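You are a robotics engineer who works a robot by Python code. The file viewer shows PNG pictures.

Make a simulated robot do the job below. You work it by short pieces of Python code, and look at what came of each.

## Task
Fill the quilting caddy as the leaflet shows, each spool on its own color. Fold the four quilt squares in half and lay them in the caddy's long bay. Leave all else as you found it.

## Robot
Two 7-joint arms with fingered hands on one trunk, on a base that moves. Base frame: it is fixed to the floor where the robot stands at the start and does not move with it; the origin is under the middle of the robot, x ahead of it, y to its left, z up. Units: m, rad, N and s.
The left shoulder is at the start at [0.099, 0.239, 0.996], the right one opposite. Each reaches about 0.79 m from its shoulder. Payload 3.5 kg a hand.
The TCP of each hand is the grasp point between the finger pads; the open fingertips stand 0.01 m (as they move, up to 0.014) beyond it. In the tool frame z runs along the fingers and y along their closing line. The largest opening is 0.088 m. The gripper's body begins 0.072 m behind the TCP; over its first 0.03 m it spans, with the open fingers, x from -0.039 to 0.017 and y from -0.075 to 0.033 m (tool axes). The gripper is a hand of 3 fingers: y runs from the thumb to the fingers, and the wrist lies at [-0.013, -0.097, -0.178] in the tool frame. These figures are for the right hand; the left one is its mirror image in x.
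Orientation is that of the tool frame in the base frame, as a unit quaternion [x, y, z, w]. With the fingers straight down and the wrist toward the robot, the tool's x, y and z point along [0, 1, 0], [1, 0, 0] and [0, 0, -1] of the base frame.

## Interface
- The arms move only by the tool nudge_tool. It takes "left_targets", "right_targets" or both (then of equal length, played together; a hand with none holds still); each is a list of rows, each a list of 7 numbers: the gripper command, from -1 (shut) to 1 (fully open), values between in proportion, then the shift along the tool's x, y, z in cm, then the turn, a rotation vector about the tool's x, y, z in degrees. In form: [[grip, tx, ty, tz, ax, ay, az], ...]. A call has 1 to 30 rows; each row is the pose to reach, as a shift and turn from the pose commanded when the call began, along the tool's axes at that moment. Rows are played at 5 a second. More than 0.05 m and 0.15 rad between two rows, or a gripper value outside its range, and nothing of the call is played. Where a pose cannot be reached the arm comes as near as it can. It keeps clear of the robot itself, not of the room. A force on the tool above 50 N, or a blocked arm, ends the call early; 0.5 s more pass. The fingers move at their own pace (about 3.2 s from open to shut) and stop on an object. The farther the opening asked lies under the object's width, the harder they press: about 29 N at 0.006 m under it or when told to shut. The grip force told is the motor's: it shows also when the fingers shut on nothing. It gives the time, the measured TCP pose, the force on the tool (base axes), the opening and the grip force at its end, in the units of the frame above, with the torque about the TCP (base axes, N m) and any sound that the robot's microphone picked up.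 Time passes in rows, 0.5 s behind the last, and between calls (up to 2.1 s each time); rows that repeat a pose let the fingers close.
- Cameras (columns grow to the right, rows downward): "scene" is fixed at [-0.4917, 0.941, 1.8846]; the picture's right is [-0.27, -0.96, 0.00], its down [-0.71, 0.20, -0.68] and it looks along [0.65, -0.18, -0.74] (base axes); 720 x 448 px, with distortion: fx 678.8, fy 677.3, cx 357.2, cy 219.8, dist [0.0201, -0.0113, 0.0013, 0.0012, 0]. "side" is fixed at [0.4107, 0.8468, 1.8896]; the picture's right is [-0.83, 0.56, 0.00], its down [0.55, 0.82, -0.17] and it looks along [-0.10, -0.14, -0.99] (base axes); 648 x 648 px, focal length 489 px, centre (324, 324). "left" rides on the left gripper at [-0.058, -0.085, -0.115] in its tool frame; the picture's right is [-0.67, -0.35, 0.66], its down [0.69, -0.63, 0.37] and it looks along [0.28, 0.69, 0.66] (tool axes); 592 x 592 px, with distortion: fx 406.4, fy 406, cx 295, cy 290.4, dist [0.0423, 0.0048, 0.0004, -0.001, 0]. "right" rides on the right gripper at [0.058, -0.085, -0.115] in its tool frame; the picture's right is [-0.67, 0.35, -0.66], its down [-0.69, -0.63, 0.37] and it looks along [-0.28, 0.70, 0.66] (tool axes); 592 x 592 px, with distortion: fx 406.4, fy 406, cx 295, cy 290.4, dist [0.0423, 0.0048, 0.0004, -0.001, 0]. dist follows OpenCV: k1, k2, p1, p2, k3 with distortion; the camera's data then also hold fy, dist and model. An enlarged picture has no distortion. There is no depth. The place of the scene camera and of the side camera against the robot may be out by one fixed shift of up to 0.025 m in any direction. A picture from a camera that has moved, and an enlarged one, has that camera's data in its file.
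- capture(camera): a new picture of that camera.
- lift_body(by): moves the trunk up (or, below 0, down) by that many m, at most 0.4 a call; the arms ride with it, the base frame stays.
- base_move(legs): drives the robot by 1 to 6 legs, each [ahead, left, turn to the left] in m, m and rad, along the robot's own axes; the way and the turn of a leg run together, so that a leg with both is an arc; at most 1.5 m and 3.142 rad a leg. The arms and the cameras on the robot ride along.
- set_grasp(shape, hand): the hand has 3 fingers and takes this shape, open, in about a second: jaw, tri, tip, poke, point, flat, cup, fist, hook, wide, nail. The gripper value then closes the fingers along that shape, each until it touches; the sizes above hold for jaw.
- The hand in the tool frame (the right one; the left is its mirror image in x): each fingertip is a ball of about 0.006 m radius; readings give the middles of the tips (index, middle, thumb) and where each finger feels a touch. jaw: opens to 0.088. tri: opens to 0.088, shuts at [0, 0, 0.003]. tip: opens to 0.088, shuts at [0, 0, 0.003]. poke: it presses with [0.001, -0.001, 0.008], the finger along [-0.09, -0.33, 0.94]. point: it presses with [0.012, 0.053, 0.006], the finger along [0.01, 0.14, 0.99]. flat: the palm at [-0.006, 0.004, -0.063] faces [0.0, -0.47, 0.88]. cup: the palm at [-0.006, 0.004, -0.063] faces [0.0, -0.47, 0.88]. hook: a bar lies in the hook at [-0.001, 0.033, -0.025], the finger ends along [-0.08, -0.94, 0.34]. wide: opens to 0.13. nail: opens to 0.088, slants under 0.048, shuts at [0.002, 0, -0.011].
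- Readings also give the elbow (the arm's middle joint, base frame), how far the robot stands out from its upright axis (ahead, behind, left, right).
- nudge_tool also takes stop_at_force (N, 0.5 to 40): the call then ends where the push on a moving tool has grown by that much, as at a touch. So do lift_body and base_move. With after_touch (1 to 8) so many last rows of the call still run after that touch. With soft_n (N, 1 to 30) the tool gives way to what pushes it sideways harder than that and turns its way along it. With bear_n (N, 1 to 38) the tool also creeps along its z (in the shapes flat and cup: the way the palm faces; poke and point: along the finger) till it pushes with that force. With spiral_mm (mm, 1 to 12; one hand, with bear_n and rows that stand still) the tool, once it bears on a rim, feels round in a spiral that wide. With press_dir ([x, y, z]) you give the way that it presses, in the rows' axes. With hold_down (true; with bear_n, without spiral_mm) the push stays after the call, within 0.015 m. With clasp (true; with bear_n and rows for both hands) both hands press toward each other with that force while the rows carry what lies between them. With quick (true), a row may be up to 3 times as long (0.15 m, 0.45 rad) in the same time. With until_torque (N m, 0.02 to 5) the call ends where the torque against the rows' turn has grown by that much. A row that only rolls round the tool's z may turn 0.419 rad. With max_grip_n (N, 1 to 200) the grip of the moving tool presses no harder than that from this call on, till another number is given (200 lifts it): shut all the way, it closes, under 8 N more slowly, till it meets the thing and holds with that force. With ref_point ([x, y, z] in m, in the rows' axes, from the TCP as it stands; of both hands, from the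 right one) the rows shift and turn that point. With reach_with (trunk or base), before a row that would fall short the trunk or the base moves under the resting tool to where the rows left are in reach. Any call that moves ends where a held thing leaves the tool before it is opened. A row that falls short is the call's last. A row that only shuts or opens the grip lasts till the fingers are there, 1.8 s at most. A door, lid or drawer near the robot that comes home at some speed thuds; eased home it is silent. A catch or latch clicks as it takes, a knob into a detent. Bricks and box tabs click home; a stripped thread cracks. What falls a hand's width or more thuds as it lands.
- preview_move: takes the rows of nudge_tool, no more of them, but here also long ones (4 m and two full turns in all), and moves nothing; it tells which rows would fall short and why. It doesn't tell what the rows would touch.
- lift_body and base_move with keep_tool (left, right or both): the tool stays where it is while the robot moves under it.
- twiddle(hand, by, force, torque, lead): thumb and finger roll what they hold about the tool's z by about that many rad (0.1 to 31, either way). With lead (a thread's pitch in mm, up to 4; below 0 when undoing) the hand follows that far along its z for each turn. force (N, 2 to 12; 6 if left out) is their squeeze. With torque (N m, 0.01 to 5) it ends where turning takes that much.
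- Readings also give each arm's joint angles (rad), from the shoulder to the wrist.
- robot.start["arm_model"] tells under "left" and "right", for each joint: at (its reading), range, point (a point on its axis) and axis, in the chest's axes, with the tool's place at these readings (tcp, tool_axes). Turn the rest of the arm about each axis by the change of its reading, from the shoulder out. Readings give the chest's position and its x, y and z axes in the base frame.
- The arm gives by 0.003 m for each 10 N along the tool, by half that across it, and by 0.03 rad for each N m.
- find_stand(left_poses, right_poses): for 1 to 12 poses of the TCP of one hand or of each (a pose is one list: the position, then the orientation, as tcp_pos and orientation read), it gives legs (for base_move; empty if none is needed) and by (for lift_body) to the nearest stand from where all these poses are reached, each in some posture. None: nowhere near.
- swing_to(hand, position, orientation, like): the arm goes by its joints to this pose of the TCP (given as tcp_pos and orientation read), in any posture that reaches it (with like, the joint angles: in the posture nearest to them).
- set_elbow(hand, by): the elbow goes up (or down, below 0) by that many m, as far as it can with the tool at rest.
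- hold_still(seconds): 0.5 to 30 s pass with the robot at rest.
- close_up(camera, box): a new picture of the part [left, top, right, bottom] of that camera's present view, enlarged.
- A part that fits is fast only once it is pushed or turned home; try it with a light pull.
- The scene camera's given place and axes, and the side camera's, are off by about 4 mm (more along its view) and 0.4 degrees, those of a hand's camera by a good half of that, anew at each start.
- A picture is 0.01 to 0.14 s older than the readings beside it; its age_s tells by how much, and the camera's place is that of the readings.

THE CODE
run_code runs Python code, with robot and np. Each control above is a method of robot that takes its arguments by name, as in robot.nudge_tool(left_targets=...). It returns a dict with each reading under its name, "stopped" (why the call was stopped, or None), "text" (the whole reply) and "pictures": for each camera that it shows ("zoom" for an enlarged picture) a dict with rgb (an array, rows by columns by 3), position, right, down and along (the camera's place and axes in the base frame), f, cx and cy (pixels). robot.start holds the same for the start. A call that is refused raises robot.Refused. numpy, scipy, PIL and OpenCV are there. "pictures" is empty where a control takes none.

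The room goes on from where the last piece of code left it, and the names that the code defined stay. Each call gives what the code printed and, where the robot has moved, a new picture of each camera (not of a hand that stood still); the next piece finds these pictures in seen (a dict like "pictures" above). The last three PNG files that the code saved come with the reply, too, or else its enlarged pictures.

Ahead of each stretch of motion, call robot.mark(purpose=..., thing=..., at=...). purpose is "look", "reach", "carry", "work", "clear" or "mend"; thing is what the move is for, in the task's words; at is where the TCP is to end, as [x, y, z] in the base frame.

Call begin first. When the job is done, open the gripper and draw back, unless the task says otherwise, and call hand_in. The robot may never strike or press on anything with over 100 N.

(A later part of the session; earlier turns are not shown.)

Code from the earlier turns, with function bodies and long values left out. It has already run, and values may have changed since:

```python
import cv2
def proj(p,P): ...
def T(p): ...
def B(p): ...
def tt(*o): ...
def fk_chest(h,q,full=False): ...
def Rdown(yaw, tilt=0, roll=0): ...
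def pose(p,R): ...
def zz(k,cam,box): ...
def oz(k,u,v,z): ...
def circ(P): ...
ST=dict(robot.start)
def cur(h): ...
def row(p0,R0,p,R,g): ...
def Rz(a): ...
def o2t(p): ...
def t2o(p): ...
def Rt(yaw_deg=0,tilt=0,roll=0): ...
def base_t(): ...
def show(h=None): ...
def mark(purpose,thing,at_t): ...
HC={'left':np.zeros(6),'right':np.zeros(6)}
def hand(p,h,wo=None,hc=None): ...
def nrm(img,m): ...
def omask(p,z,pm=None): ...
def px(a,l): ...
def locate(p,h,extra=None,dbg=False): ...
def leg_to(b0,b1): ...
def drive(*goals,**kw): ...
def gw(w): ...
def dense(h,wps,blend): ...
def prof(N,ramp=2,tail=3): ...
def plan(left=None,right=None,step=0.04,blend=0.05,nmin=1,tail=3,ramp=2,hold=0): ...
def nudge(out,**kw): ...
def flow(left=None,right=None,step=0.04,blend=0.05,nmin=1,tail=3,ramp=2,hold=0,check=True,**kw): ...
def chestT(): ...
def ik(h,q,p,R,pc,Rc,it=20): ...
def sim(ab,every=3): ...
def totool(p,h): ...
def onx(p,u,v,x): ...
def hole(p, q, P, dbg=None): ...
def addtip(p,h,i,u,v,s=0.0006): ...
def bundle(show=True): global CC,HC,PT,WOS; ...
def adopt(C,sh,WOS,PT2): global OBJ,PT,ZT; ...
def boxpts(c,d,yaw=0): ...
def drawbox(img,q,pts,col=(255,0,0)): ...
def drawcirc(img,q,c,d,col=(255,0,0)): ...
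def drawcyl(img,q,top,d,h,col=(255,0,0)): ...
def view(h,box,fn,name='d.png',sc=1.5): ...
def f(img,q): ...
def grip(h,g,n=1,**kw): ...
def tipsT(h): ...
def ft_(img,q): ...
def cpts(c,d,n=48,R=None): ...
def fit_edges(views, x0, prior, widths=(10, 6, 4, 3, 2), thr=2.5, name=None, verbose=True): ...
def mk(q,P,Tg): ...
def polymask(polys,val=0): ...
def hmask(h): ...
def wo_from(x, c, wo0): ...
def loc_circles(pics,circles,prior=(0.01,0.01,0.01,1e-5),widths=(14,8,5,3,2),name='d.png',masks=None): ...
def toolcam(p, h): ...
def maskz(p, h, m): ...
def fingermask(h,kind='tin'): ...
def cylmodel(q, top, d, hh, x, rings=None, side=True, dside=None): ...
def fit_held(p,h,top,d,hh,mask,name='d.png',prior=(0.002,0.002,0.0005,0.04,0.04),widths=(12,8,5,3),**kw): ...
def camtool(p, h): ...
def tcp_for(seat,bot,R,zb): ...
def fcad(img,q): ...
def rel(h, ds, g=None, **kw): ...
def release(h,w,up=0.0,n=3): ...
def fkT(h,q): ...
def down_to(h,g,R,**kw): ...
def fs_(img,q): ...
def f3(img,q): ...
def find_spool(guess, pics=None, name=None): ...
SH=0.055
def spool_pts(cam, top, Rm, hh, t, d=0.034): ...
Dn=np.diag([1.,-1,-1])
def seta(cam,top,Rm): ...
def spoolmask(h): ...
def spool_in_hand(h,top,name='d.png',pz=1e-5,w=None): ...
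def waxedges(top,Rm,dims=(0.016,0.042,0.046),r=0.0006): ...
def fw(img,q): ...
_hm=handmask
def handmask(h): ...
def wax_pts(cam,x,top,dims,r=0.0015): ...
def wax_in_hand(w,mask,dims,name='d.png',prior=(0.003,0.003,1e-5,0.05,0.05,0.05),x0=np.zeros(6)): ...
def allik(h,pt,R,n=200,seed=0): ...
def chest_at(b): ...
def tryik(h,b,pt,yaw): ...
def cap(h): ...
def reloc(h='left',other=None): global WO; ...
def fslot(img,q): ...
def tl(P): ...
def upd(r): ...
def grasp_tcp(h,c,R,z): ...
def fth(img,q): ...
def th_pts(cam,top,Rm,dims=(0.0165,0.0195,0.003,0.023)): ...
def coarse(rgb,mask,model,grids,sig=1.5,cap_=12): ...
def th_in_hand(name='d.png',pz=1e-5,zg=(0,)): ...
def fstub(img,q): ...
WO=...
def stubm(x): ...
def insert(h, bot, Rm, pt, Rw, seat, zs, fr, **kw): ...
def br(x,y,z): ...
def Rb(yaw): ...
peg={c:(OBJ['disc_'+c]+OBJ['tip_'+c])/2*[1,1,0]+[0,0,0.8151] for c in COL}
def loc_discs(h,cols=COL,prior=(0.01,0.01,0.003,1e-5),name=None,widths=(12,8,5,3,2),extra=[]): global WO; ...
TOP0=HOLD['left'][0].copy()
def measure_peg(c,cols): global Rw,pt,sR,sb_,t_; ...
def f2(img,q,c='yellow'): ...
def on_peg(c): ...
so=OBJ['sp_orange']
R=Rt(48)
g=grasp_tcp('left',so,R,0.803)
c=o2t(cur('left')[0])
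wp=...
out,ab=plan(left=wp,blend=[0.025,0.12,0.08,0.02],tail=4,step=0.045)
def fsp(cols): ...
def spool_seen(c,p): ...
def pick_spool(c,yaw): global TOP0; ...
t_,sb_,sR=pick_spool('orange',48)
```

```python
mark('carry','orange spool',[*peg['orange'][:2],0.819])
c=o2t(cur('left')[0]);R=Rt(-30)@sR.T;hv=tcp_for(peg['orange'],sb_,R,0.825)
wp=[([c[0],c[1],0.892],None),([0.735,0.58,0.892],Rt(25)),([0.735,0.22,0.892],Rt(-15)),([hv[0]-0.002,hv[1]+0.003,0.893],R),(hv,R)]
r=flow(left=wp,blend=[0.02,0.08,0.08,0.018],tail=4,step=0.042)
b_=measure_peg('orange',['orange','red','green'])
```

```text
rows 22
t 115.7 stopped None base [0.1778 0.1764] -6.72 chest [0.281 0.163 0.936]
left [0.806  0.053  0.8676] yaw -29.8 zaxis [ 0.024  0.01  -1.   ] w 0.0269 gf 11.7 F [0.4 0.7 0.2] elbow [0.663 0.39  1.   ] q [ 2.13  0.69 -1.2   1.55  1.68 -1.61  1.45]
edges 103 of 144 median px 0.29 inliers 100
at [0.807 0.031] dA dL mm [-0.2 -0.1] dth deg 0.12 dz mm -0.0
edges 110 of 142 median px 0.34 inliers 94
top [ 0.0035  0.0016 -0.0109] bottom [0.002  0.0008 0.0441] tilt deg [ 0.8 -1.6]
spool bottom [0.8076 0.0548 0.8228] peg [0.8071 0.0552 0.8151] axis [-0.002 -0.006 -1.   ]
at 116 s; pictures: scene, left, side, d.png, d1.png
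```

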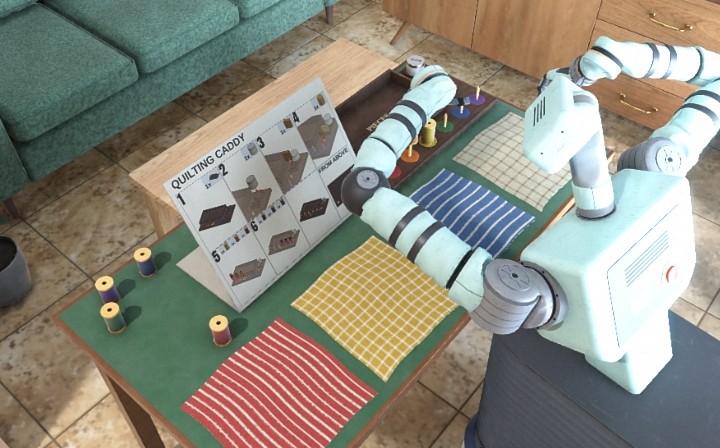

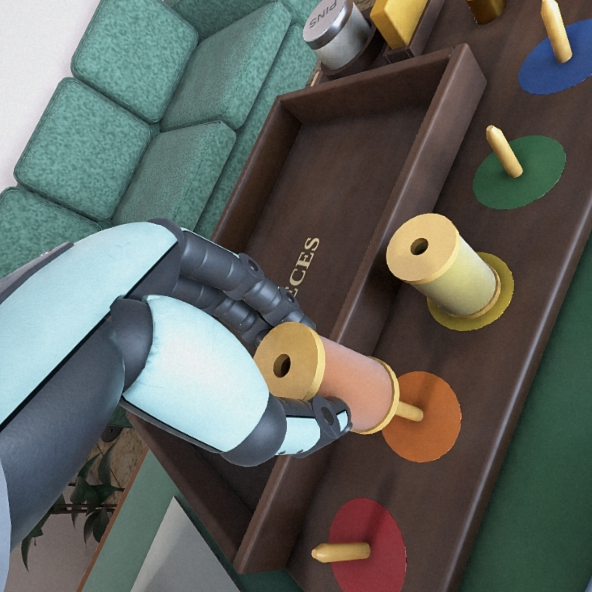

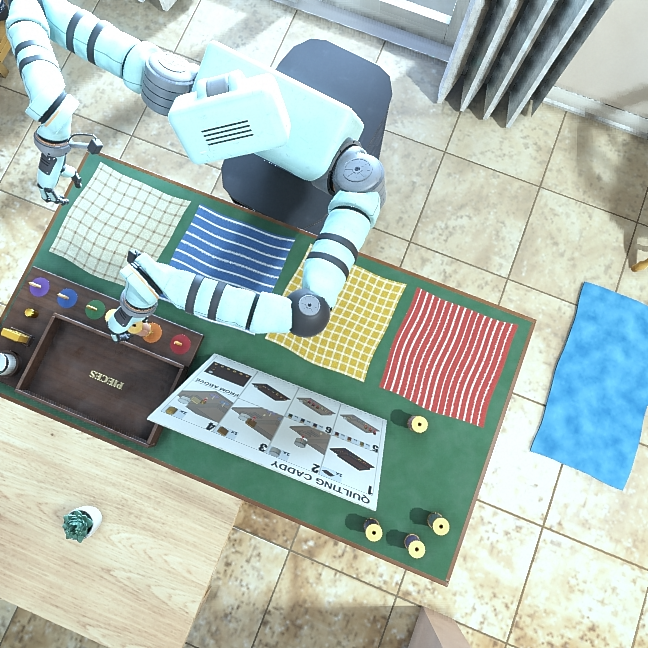

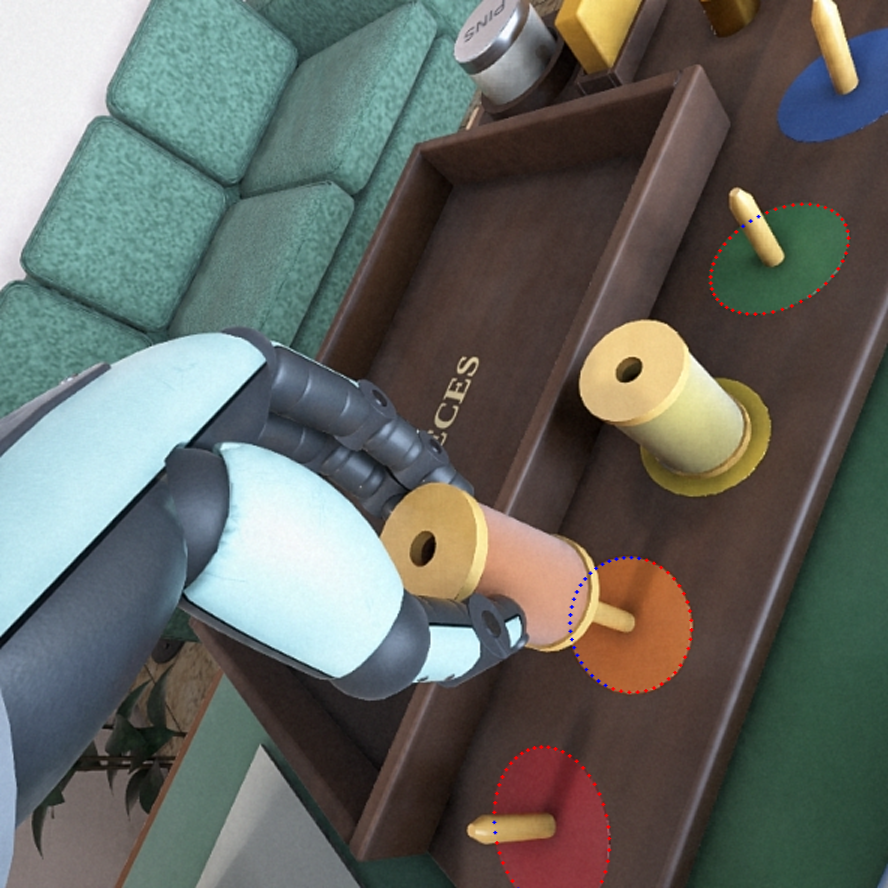

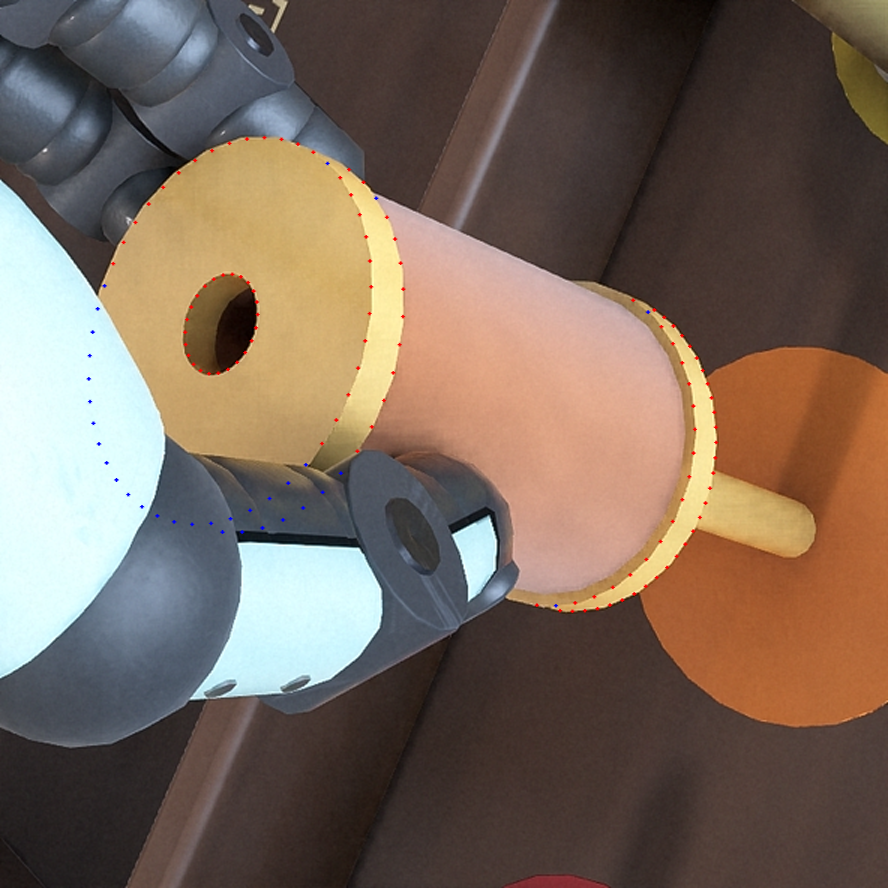

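```python
def seated():
    p2,R2=camtool(cap('left'),'left');t2,b2,_=spool_in_hand('left',TOP0,name=None);z=(p2+R2@b2)[2];print('bottom z',z);return z<0.7765 and np.linalg.norm(t2-t_)<0.002
r=on_peg('orange');assert seated()
c=o2t(cur('left')[0]);mark('clear','orange spool',[c[0],c[1],0.878])
release('left',0.049)
R=Rt(12);g=grasp_tcp('left',OBJ['sp_red'],R,0.803);mark('reach','red spool',g)
r=flow(left=[([c[0],c[1],0.878],None),([0.74,0.24,0.88],Rt(-18),gw(0.058)),([0.74,0.56,0.872],Rt(5)),([g[0]-0.001,g[1]-0.004,0.87],R),([g[0],g[1],0.842],R)],blend=[0.022,0.1,0.06,0.02],tail=4,step=0.042)
```

```text
t 118.4 stopped None base [0.1773 0.175 ] -6.61 chest [0.28  0.162 0.937]
left [0.8054 0.0532 0.8192] yaw -29.6 zaxis [ 0.025  0.025 -0.999] w 0.0261 gf 11.5 F [-1.4  0.8  4.3] elbow [0.666 0.391 0.974] q [ 2.05  0.68 -1.24  1.59  1.57 -1.56  1.47]
bottom now [0.8073 0.0556 0.7745]
edges 108 of 142 median px 0.48 inliers 90
top [ 0.0034  0.0018 -0.0109] bottom [0.0022 0.0007 0.0441] tilt deg [ 1.2 -1.2]
bottom z 0.7745251570857744
rows 21
t 125.1 stopped None base [0.1773 0.175 ] -6.61 chest [0.28  0.164 0.936]
left [0.772  0.6878 0.839 ] yaw 11.8 zaxis [-0.002 -0.004 -1.   ] w 0.0573 gf 0.1 F [-1.6  2.4  1.1] elbow [0.384 0.675 1.028] q [ 1.8   2.15 -1.44  1.7   1.96 -1.04  0.64]
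at 125 s; pictures: scene, left, side, 236_zoom.png
```

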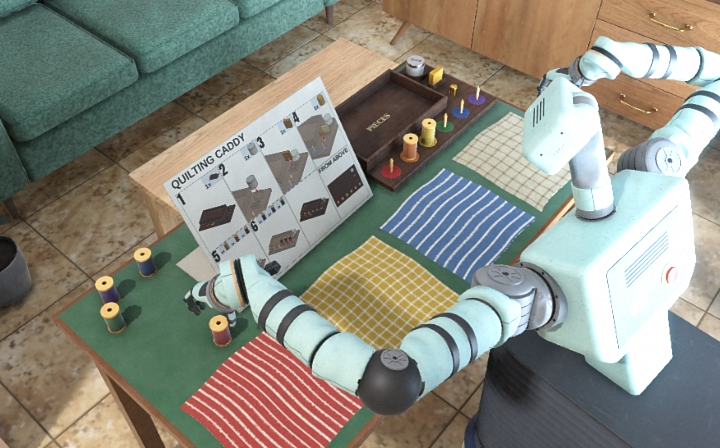

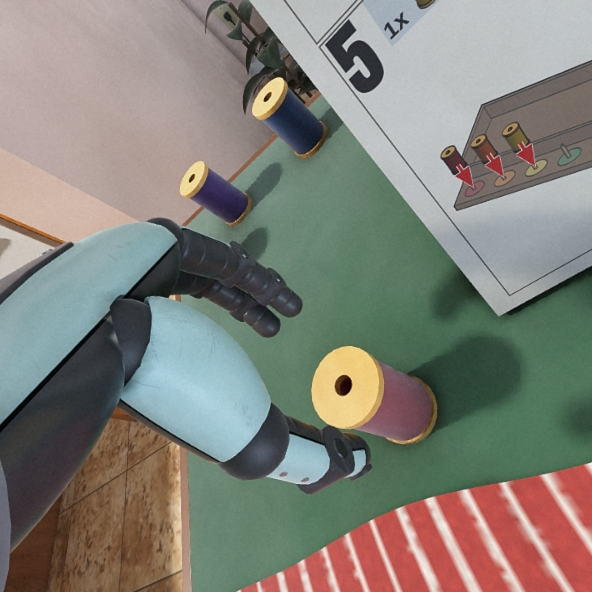

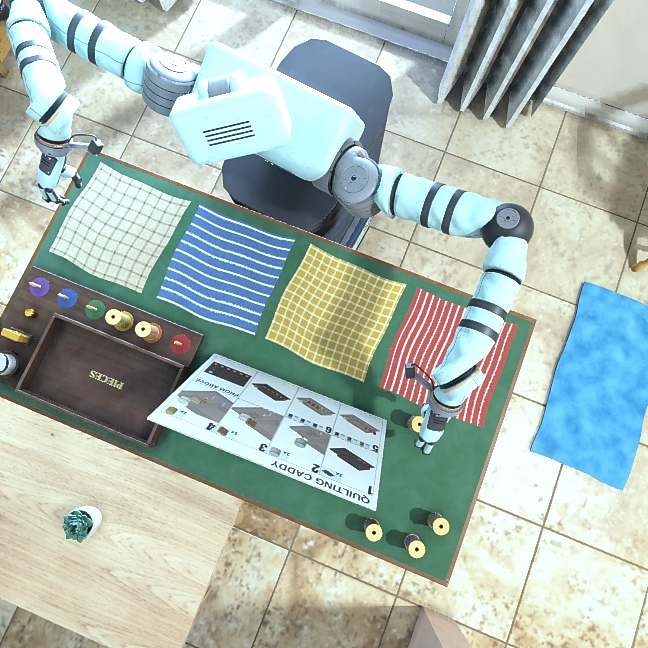

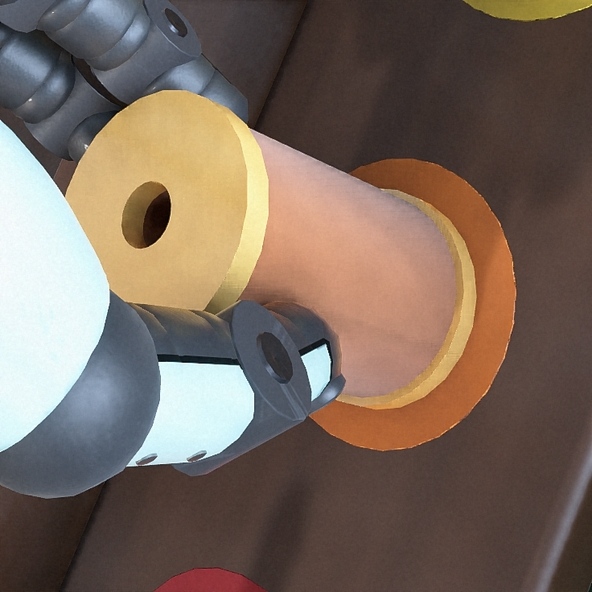

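```python
t_,sb_,sR=pick_spool('red',12)
mark('carry','red spool',[*peg['red'][:2],0.819])
c=o2t(cur('left')[0]);R=Rt(-28)@sR.T;hv=tcp_for(peg['red'],sb_,R,0.826)
wp=[([c[0],c[1],0.87],None),([0.738,0.55,0.885],Rt(3)),([0.738,0.27,0.89],Rt(-17)),([hv[0]-0.002,hv[1]+0.003,0.893],R),(hv,R)]
r=flow(left=wp,blend=[0.03,0.06,0.06,0.018],tail=4,step=0.042)
b_=measure_peg('red',['red','green'])
```

```text
edges 129 of 142 median px 0.23 inliers 124
red offset mm [-0.6 -0.1] seen True
t 126.4 stopped None base [0.1773 0.175 ] -6.61 chest [0.28  0.164 0.936]
left [0.7717 0.6868 0.8032] yaw 11.8 zaxis [-0.002 -0.004 -1.   ] w 0.0573 gf 0.1 F [-1.2  0.7 -0.7] elbow [0.387 0.674 1.028] q [ 1.75  2.14 -1.51  1.73  1.89 -0.9   0.64]
edges 106 of 142 median px 0.23 inliers 102
red offset mm [-0.7 -0.1] seen True
spool in tool [ 0.0018  0.0005 -0.0115]
t 128.5 stopped None base [0.1773 0.175 ] -6.61 chest [0.28  0.164 0.936]
left [0.7716 0.6866 0.8032] yaw 11.8 zaxis [-0.002 -0.004 -1.   ] w 0.0273 gf 12.3 F [-1.2  0.6 -0.7] elbow [0.387 0.674 1.028] q [ 1.75  2.14 -1.51  1.73  1.89 -0.9   0.64]
[[-0.0048, 0.0181, 0.0028], [0.0102, 0.0184, 0.0035], [0.0007, -0.0214, 0.0015]]
edges 112 of 142 median px 0.33 inliers 99
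top [ 0.0029  0.0015 -0.0115] bottom [0.0031 0.0005 0.0435] tilt deg [1.  0.2]
rows 19
t 133.4 stopped None base [0.1773 0.175 ] -6.61 chest [0.281 0.162 0.935]
left [0.8053 0.1259 0.8706] yaw -28.0 zaxis [ 0.016 -0.014 -1.   ] w 0.0269 gf 12.5 F [-2.5  1.2  0.8] elbow [0.654 0.461 0.994] q [ 2.06  0.92 -1.14  1.76  1.72 -1.61  1.45]
edges 49 of 96 median px 0.25 inliers 47
at [0.807 0.019] dA dL mm [-0.4  0. ] dth deg -0.25 dz mm -0.0
edges 109 of 142 median px 0.28 inliers 98
top [ 0.0036  0.0012 -0.0115] bottom [0.0037 0.0003 0.0435] tilt deg [1.  0.1]
spool bottom [0.8074 0.1284 0.8264] peg [0.8068 0.1275 0.8151] axis [ 0.003 -0.004 -1.   ]
at 133 s; pictures: scene, left, side, d.png, d1.png
```

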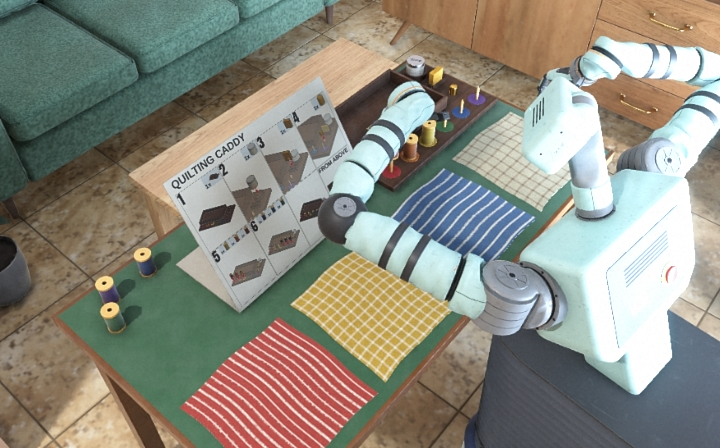

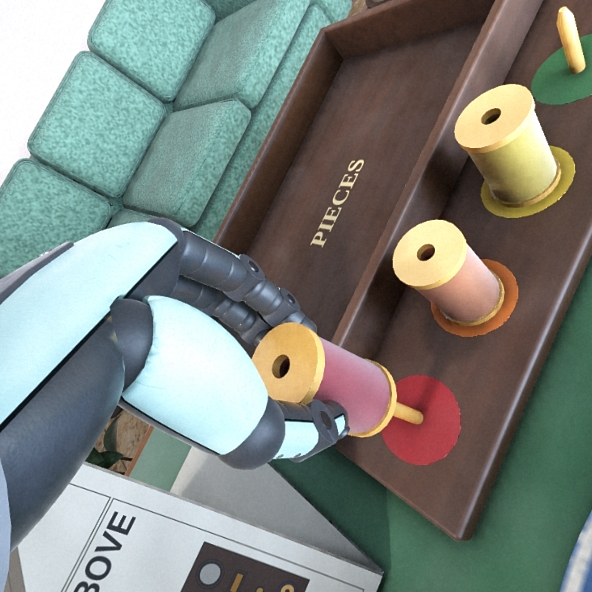

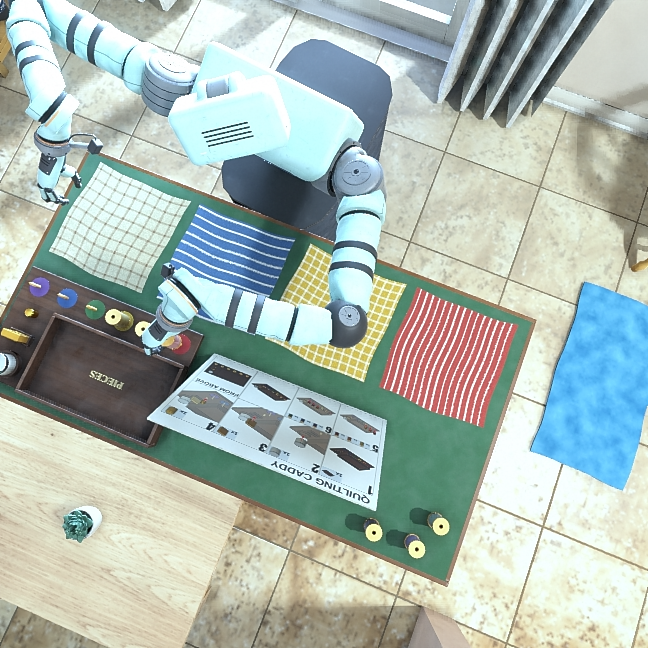

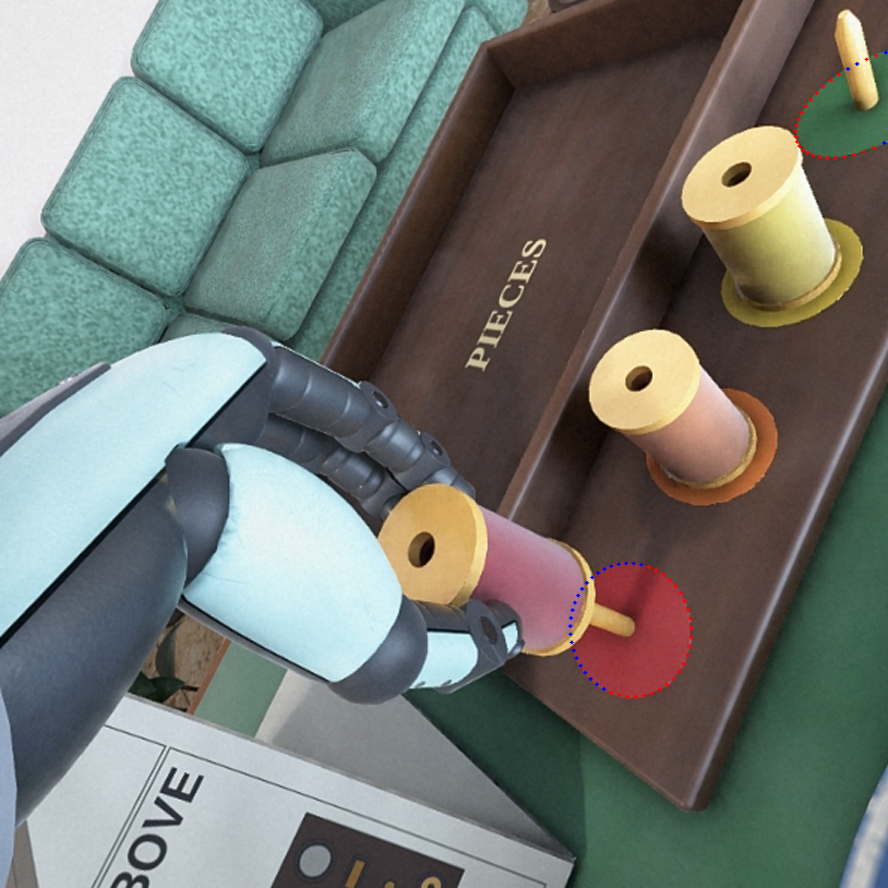

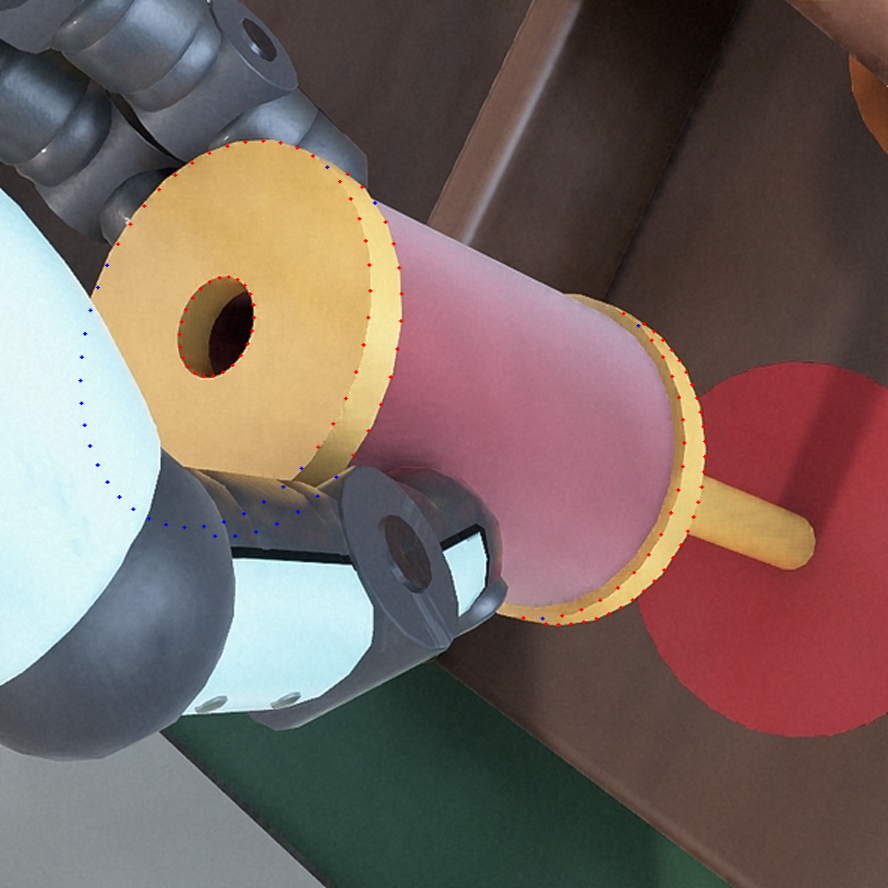

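```python
r=on_peg('red');assert seated()
for b,pt_,y in(((0.165,0.52,-20),[1.012,0.770,0.803],14),((0.165,0.52,-20),[1.012,0.770,0.88],14),((0.165,0.56,-20),[1.014,0.677,0.803],-33),((0.165,0.56,-20),[1.014,0.677,0.88],-33),((0.165,0.06,-20),[0.807,-0.233,0.89],-40),((0.165,0.13,-20),[0.807,-0.161,0.89],-40)):tryik('left',b,pt_,y)
c=o2t(cur('left')[0]);mark('clear','red spool',br(0.52,0.17,0.88))
release('left',0.049)
r=flow(left=[([c[0],c[1],0.878],None),(br(0.52,0.17,0.88),Rb(0),gw(0.058))],blend=0.022)
mark('reach','purple spool',[*OBJ['sp_purple'][:2],0.803])
r=drive((0.165,0.52,-20))
```

```text
t 136.2 stopped None base [0.1776 0.1777] -6.85 chest [0.281 0.165 0.935]
left [0.8048 0.1257 0.8184] yaw -28.2 zaxis [ 0.012 -0.005 -1.   ] w 0.0269 gf 12.2 F [-2.9  1.8  3.2] elbow [0.66  0.464 0.966] q [ 1.96  0.91 -1.18  1.8   1.59 -1.55  1.48]
bottom now [0.8065 0.1286 0.7743]
edges 104 of 142 median px 0.50 inliers 83
top [ 0.0031  0.0013 -0.0115] bottom [0.0031 0.0005 0.0435] tilt deg [ 0.9 -0.1]
bottom z 0.7743374568716516
left (0.165, 0.52, -20) [1.012 0.77  0.803] 14 q [ 1.87  1.5  -1.46  1.15  1.69 -1.22  1.14] elbow [0.64 0.85 0.99] err 0.000
left (0.165, 0.52, -20) [1.012 0.77  0.88 ] 14 q [ 2.03  1.48 -1.43  1.06  1.78 -1.42  1.09] elbow [0.64 0.84 1.01] err 0.000
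left (0.165, 0.56, -20) [1.014 0.677 0.803] -33 q [ 1.8   1.3  -1.24  1.    2.05 -1.15  0.19] elbow [0.67 0.85 0.96] err 0.000
left (0.165, 0.56, -20) [1.014 0.677 0.88 ] -33 q [ 1.97  1.28 -1.23  0.89  2.12 -1.35  0.23] elbow [0.67 0.83 1.  ] err 0.000
left (0.165, 0.06, -20) [ 0.807 -0.233  0.89 ] -40 q [ 2.3   0.59 -1.43  1.14  1.84 -1.38  1.17] elbow [0.67 0.11 1.03] err 0.000
left (0.165, 0.13, -20) [ 0.807 -0.161  0.89 ] -40 q [ 2.3   0.6  -1.43  1.15  1.84 -1.38  1.18] elbow [0.67 0.19 1.04] err 0.000
rows 9
t 140.4 stopped None base [0.1776 0.1777] -6.85 chest [0.28  0.165 0.935]
left [0.7136 0.2843 0.8797] yaw -6.9 zaxis [-0.001  0.002 -1.   ] w 0.0562 gf 0.1 F [-1.2  0.3  1.5] elbow [0.57  0.592 1.034] q [ 2.14  1.46 -1.2   2.33  1.95 -1.81  1.96]
t 142.9 stopped None base [0.1654 0.5122] -20.15 chest [0.262 0.477 0.935]
left [0.7109 0.4953 0.8798] yaw -19.9 zaxis [-0.001 -0.003 -1.   ] w 0.0562 gf 0.0 F [-1.   2.7  0.3] elbow [0.64  0.828 1.034] q [ 2.14  1.46 -1.2   2.33  1.95 -1.81  1.96]
right [0.4857 0.0565 0.8886] yaw -30.4 zaxis [ 0.003  0.003 -1.   ] w 0.03 gf 0.1 F [ 1.4 -0.3  0.1] elbow [ 0.145 -0.04   1.006] q [ 2.59  2.09 -1.66  2.48 -2.19  1.74 -2.56]
at 143 s; pictures: scene, right, left, side, 254_zoom.png
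```

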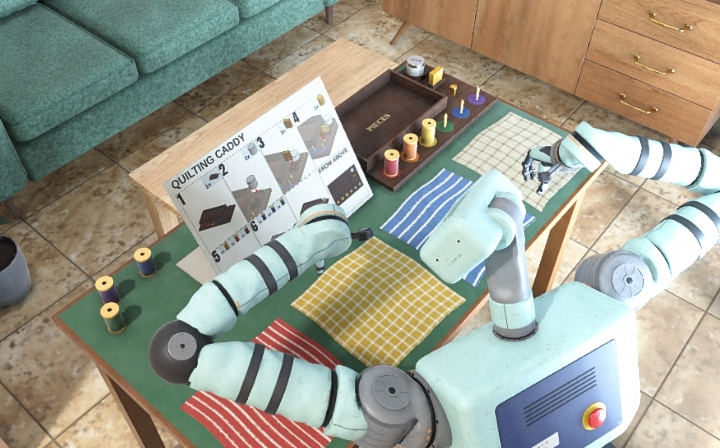

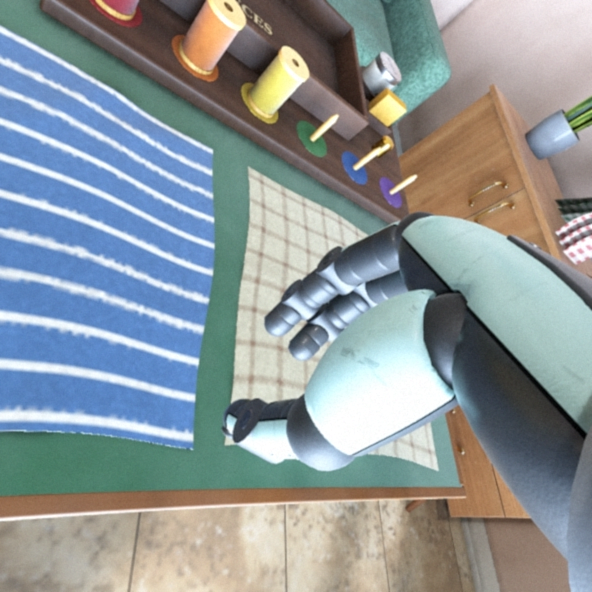

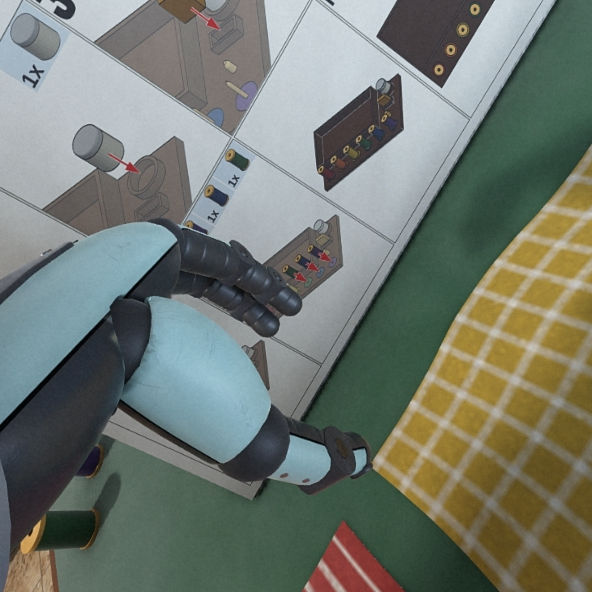

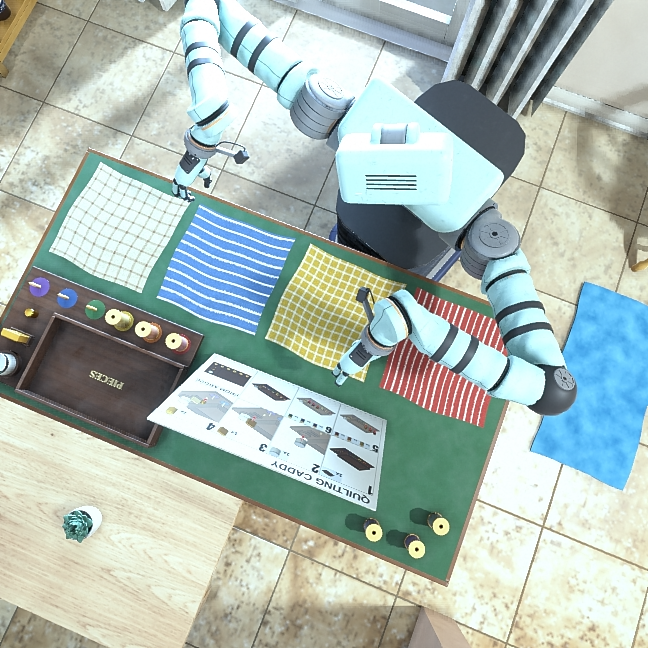

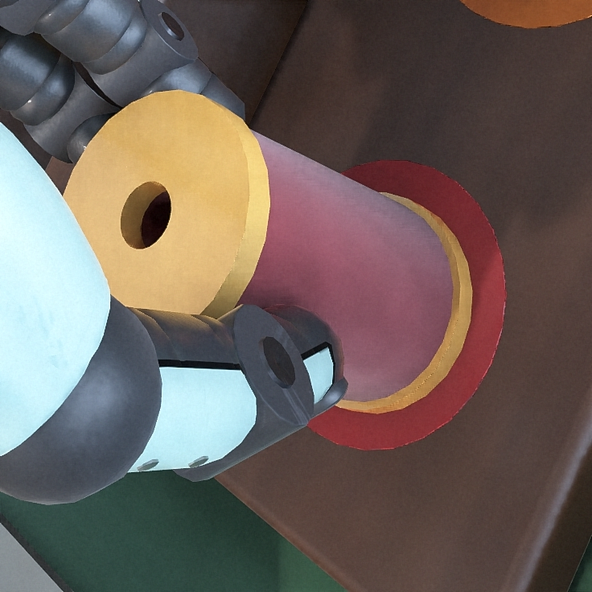

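```python
def hand_spheres(h,w):
    s=1 if h=='right' else -1;y=w/2+0.0065
    S=[((0.005,y,0.003),0.007),((-0.009,y,0.003),0.007),((0,-y,0.003),0.008),((0.006,y+0.012,-0.008),0.009),((-0.011,y+0.012,-0.008),0.009),((0.008,min(y+0.02,0.052),-0.03),0.011),((-0.013,min(y+0.02,0.052),-0.03),0.011),((0,-y-0.008,-0.013),0.011),((0,-0.04,-0.05),0.018),((-0.004,0.02,-0.075),0.028),((-0.008,-0.02,-0.10),0.035),((-0.013,-0.064,-0.134),0.055),((-0.013,-0.097,-0.178),0.06),((0.063,-0.098,-0.127),0.025),((0.03,-0.085,-0.135),0.02)]
    return [(np.array([s*p[0],p[1],p[2]]),r) for p,r in S]
TRI=np.array([[0.790,0.759],[0.945,1.027],[0.99,0.759]],np.float32)
def dleaf(p):
    d=-cv2.pointPolygonTest((TRI*1000).reshape(-1,1,2),(float(p[0]*1000),float(p[2]*1000)),True)/1000;dl=max(0.205-p[1],p[1]-0.63,0)
    return np.hypot(max(d,0),dl) if(d>0 or dl>0) else d
def clear(ab,w=0.058):
    pc,Rc=chestT()
    for h,a in ab.items():
        q=ST[h+'_joint angles'];best=(9,);ez=9
        for i,(p,R) in enumerate(a):
            q,e,pts=ik(h,q,p,R,pc,Rc);ez=min(ez,pts[3][2])
            sp=[(p+R@c,r) for c,r in hand_spheres(h,w)]+[(pts[3]+(pts[5]-pts[3])*s,0.055) for s in(0,0.3,0.6)]
            for j,(c,r) in enumerate(sp):best=min(best,(round(dleaf(o2t(c))-r,3),i,j))
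        print(h,'leaflet clearance',best,'lowest elbow %.2f'%ez,'end q',q.round(2))
def reloc2(extra=None):
    global WO
    ps={h:cap(h) for h in HC};ws={h:locate(ps[h],h,extra) for h in HC}
    o={h:ps[h]['position']+0.15*np.array(ps[h]['along'])*[1,1,0] for h in HC};wv={h:Rz(ws[h][2])@o[h]+[ws[h][0],ws[h][1],0] for h in HC}
    a=o['left']-o['right'];b=wv['left']-wv['right'];th=np.arctan2(a[0]*b[1]-a[1]*b[0],a[:2]@b[:2]);t=wv['left']-Rz(th)@o['left'];WO=np.array([t[0],t[1],th]);print('WO',WO,base_t())
reloc2()
for c in('purple','blue','green'):print(c,find_spool(OBJ['sp_'+c])-OBJ['sp_'+c])
R=Rt(14);g=grasp_tcp('left',OBJ['sp_purple'],R,0.803)
wp=[([0.77,0.76,0.878],Rt(0)),([g[0]-0.004,g[1],0.875],R),([g[0],g[1],0.842],R)]
out,ab=plan(left=wp,blend=[0.12,0.02],tail=4,step=0.042);print(robot.preview_move(**out)['text']);clear(ab)
```

```text
left corr 0.97 n 5347 at [0.698 0.468] shift vs WO mm [-1.8  4.7] dth deg 0.34
right corr 0.98 n 17379 at [0.633 0.038] shift vs WO mm [0.7 3.4] dth deg 0.42
WO [0.0096 0.0029 0.0267] [ 0.1633  0.5132 -0.3447]
edges 96 of 96 median px 0.24 inliers 96
purple [-0.     -0.0001 -0.    ]
edges 96 of 96 median px 0.24 inliers 95
blue [ 0.0003 -0.0002  0.    ]
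edges 96 of 96 median px 0.25 inliers 96
green [-0.0002  0.      0.    ]
every row is in reach
left fingertips at the last pose, as now bent (base frame): [[0.462, 1.209, 0.839], [0.451, 1.219, 0.839], [0.41, 1.162, 0.84]]
left leaflet clearance (np.float64(0.029), 12, 13) lowest elbow 0.99 end q [ 1.87  1.47 -1.31  1.09  1.71 -1.36  1.1 ]
at 143 s; pictures: scene, side, 262_zoom.png, 263_zoom.png, 264_zoom.png
```

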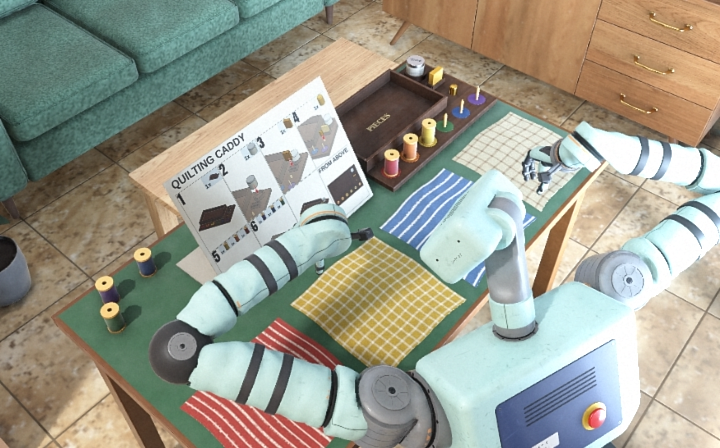

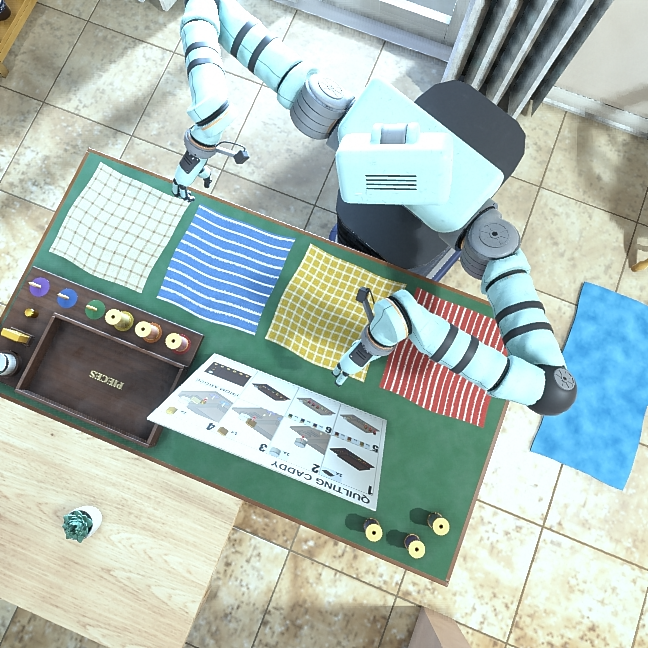

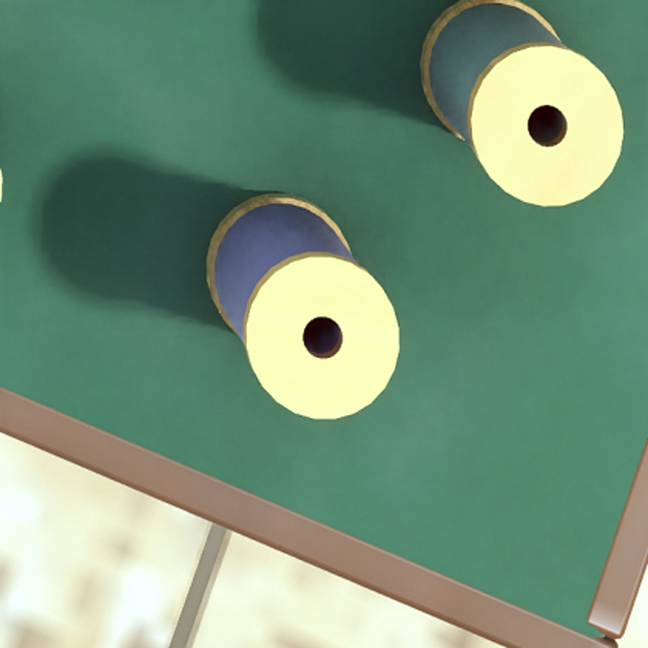

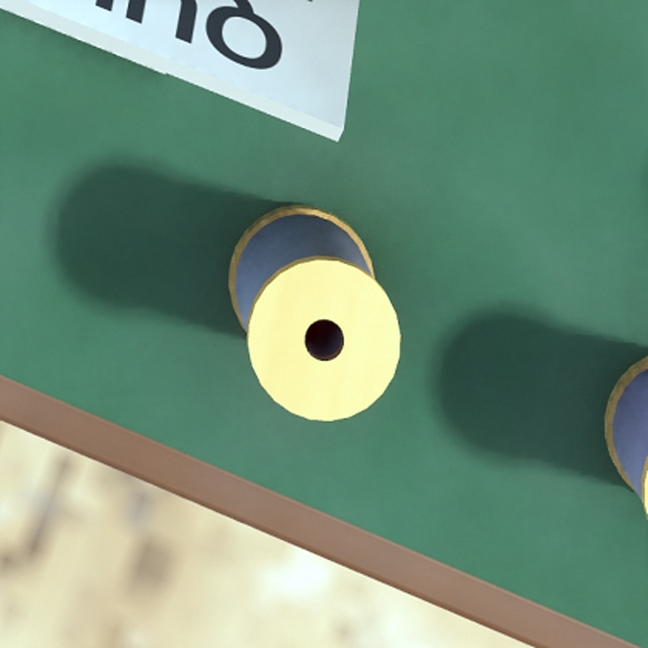

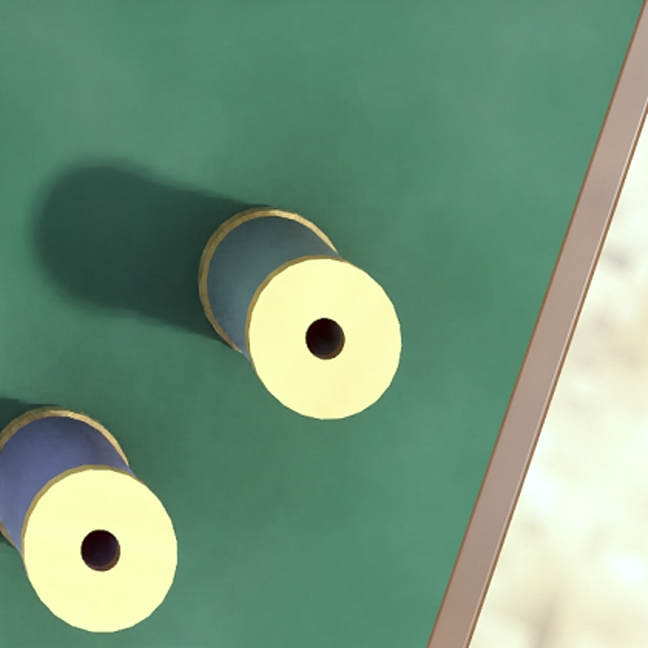

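```python
R=Rt(12);g=grasp_tcp('left',OBJ['sp_purple'],R,0.803)
r=flow(left=[([0.77,0.77,0.878],Rt(-3)),([g[0]-0.004,g[1],0.875],R),([g[0],g[1],0.842],R)],blend=[0.12,0.02],tail=4,step=0.042)
t_,sb_,sR=pick_spool('purple',12)
```

```text
rows 16
t 146.5 stopped None base [0.1633 0.513 ] -19.75 chest [0.261 0.479 0.935]
left [1.0115 0.7686 0.8418] yaw 12.1 zaxis [ 0.001 -0.002 -1.   ] w 0.0562 gf 0.1 F [-0.7  3.   1.2] elbow [0.637 0.85  0.993] q [ 1.89  1.49 -1.33  1.12  1.73 -1.34  1.07]
edges 120 of 142 median px 0.23 inliers 113
purple offset mm [-1.8 -0.1] seen True
t 147.8 stopped None base [0.1633 0.513 ] -19.75 chest [0.261 0.479 0.935]
left [1.01   0.7687 0.8038] yaw 12.1 zaxis [ 0.001 -0.002 -1.   ] w 0.0562 gf 0.1 F [-1.5  0.1  0.7] elbow [0.635 0.854 0.981] q [ 1.81  1.5  -1.34  1.16  1.68 -1.24  1.09]
edges 96 of 142 median px 0.23 inliers 94
purple offset mm [-1.8 -0.2] seen True
spool in tool [ 0.0011  0.0008 -0.0107]
t 149.9 stopped None base [0.1633 0.513 ] -19.75 chest [0.261 0.479 0.935]
left [1.01   0.7686 0.8039] yaw 12.1 zaxis [ 0.001 -0.002 -1.   ] w 0.0269 gf 7.9 F [-1.4  0.2  0.8] elbow [0.635 0.854 0.981] q [ 1.81  1.5  -1.34  1.16  1.68 -1.24  1.09]
[[-0.0048, 0.0186, 0.002], [0.0089, 0.0175, 0.0033], [0.0003, -0.0215, 0.0024]]
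edges 113 of 142 median px 0.28 inliers 107
top [ 0.0005  0.0007 -0.0107] bottom [0.0005 0.0009 0.0443] tilt deg [-0.2 -0. ]
at 150 s; pictures: scene, left, side, d.png
```

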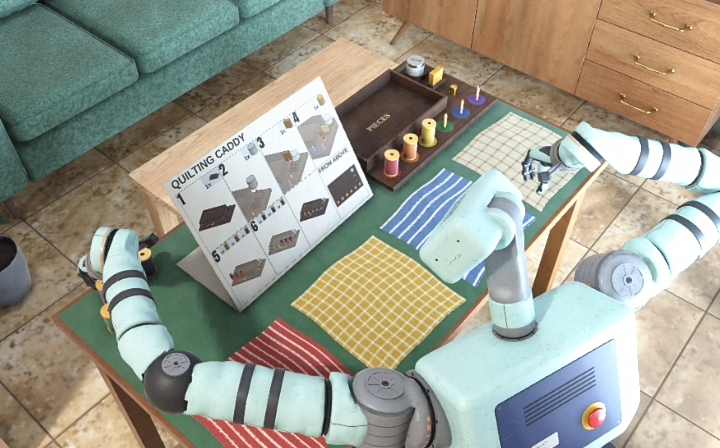

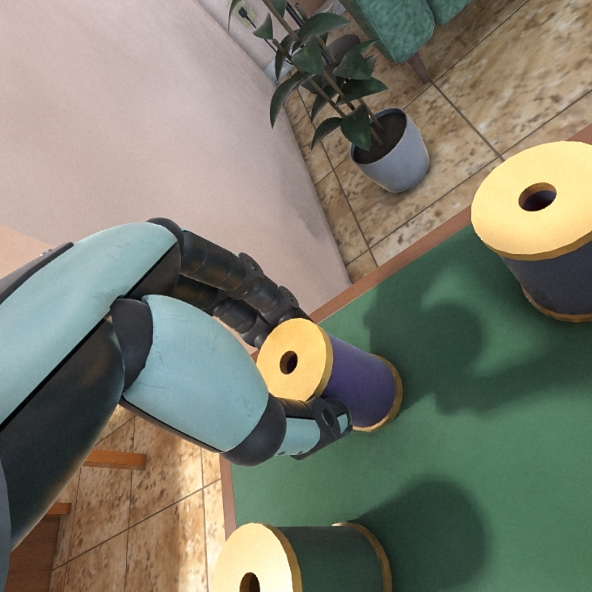

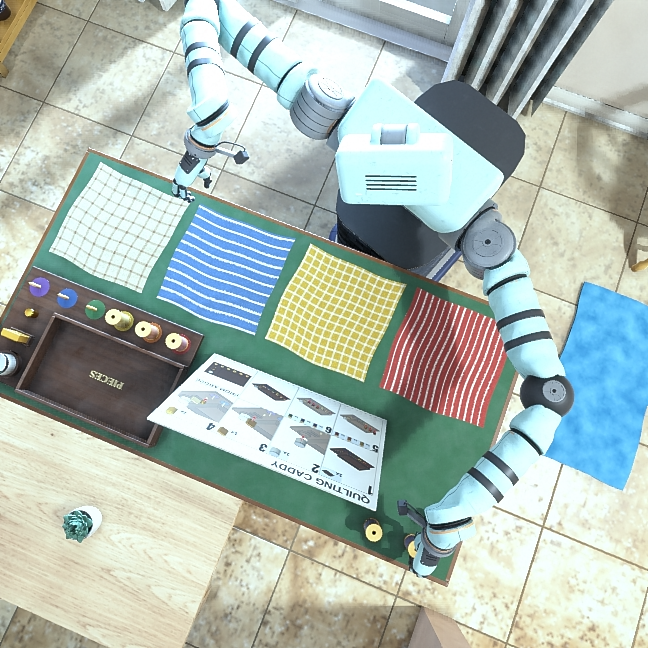

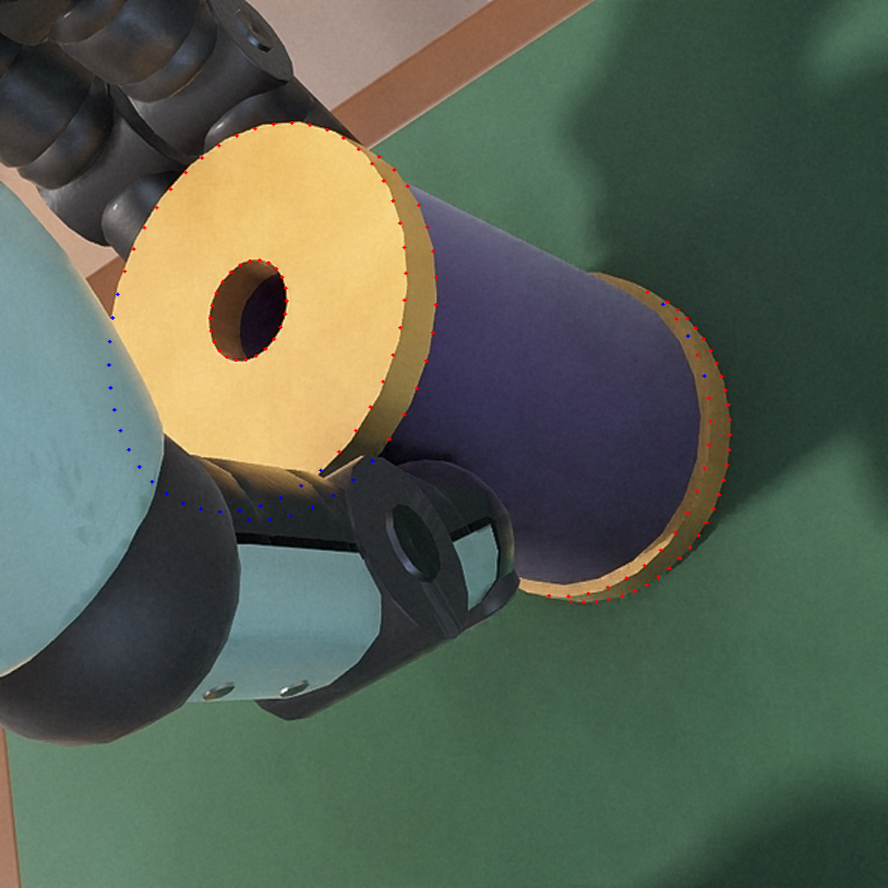

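```python
def safe_flow(minc=0.015,**kw):
    pk={k:kw[k] for k in('left','right','step','blend','nmin','tail','ramp') if k in kw};out,ab=plan(**pk)
    import io,contextlib;s=io.StringIO()
    with contextlib.redirect_stdout(s):clear(ab)
    print(s.getvalue().strip())
    import re
    cs=[float(v) for v in re.findall(r'clearance \((?:np.float64\()?(-?[\d.]+)',s.getvalue())];assert min(cs)>minc,cs
    r=flow(**kw);assert ST['stopped'] is None;return r
def to_peg(c,yaw,cols):
    global b_,t_,sb_,sR
    reloc('left') if False else None
    t_,sb_,sR=spool_in_hand('left',TOP0,name=None)
    R=Rt(yaw)@sR.T;hv=tcp_for(peg[c],sb_,R,0.826)
    safe_flow(left=[([hv[0]-0.002,hv[1]+0.003,0.897],R),(hv,R)],blend=0.02,tail=4,step=0.042)
    b_=measure_peg(c,cols)
mark('carry','purple spool',[*peg['purple'][:2],0.819])
c=o2t(cur('left')[0])
safe_flow(left=[([c[0],c[1],0.892],None),([0.76,0.77,0.895],Rt(-5)),([0.715,0.47,0.897],Rt(-25))],blend=[0.02,0.12],step=0.042)
r=drive((0.165,0.07,-20))
```

```text
left leaflet clearance (np.float64(0.032), 0, 13) lowest elbow 0.98 end q [ 2.12  1.36 -1.13  2.22  1.96 -1.81  1.85]
rows 17
t 154.5 stopped None base [0.1633 0.513 ] -19.75 chest [0.261 0.478 0.935]
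left [0.7141 0.4702 0.8968] yaw -25.2 zaxis [ 0.003  0.003 -1.   ] w 0.0257 gf 12.3 F [-3.5  1.1  0.1] elbow [0.649 0.808 1.036] q [ 2.15  1.37 -1.16  2.23  1.97 -1.8   1.86]
t 157.6 stopped None base [0.1634 0.0753] -20.27 chest [0.263 0.038 0.935]
left [0.716  0.0258 0.8966] yaw -25.7 zaxis [ 0.003  0.003 -1.   ] w 0.0257 gf 12.6 F [-2.9  0.6 -0.4] elbow [0.654 0.365 1.036] q [ 2.15  1.37 -1.16  2.23  1.97 -1.8   1.86]
right [ 0.4848 -0.3836  0.8879] yaw -30.6 zaxis [ 0.003  0.005 -1.   ] w 0.03 gf 0.0 F [ 2.5 -1.2 -1.4] elbow [ 0.144 -0.478  1.006] q [ 2.59  2.09 -1.66  2.48 -2.19  1.74 -2.56]
at 158 s; pictures: scene, right, left, side
```

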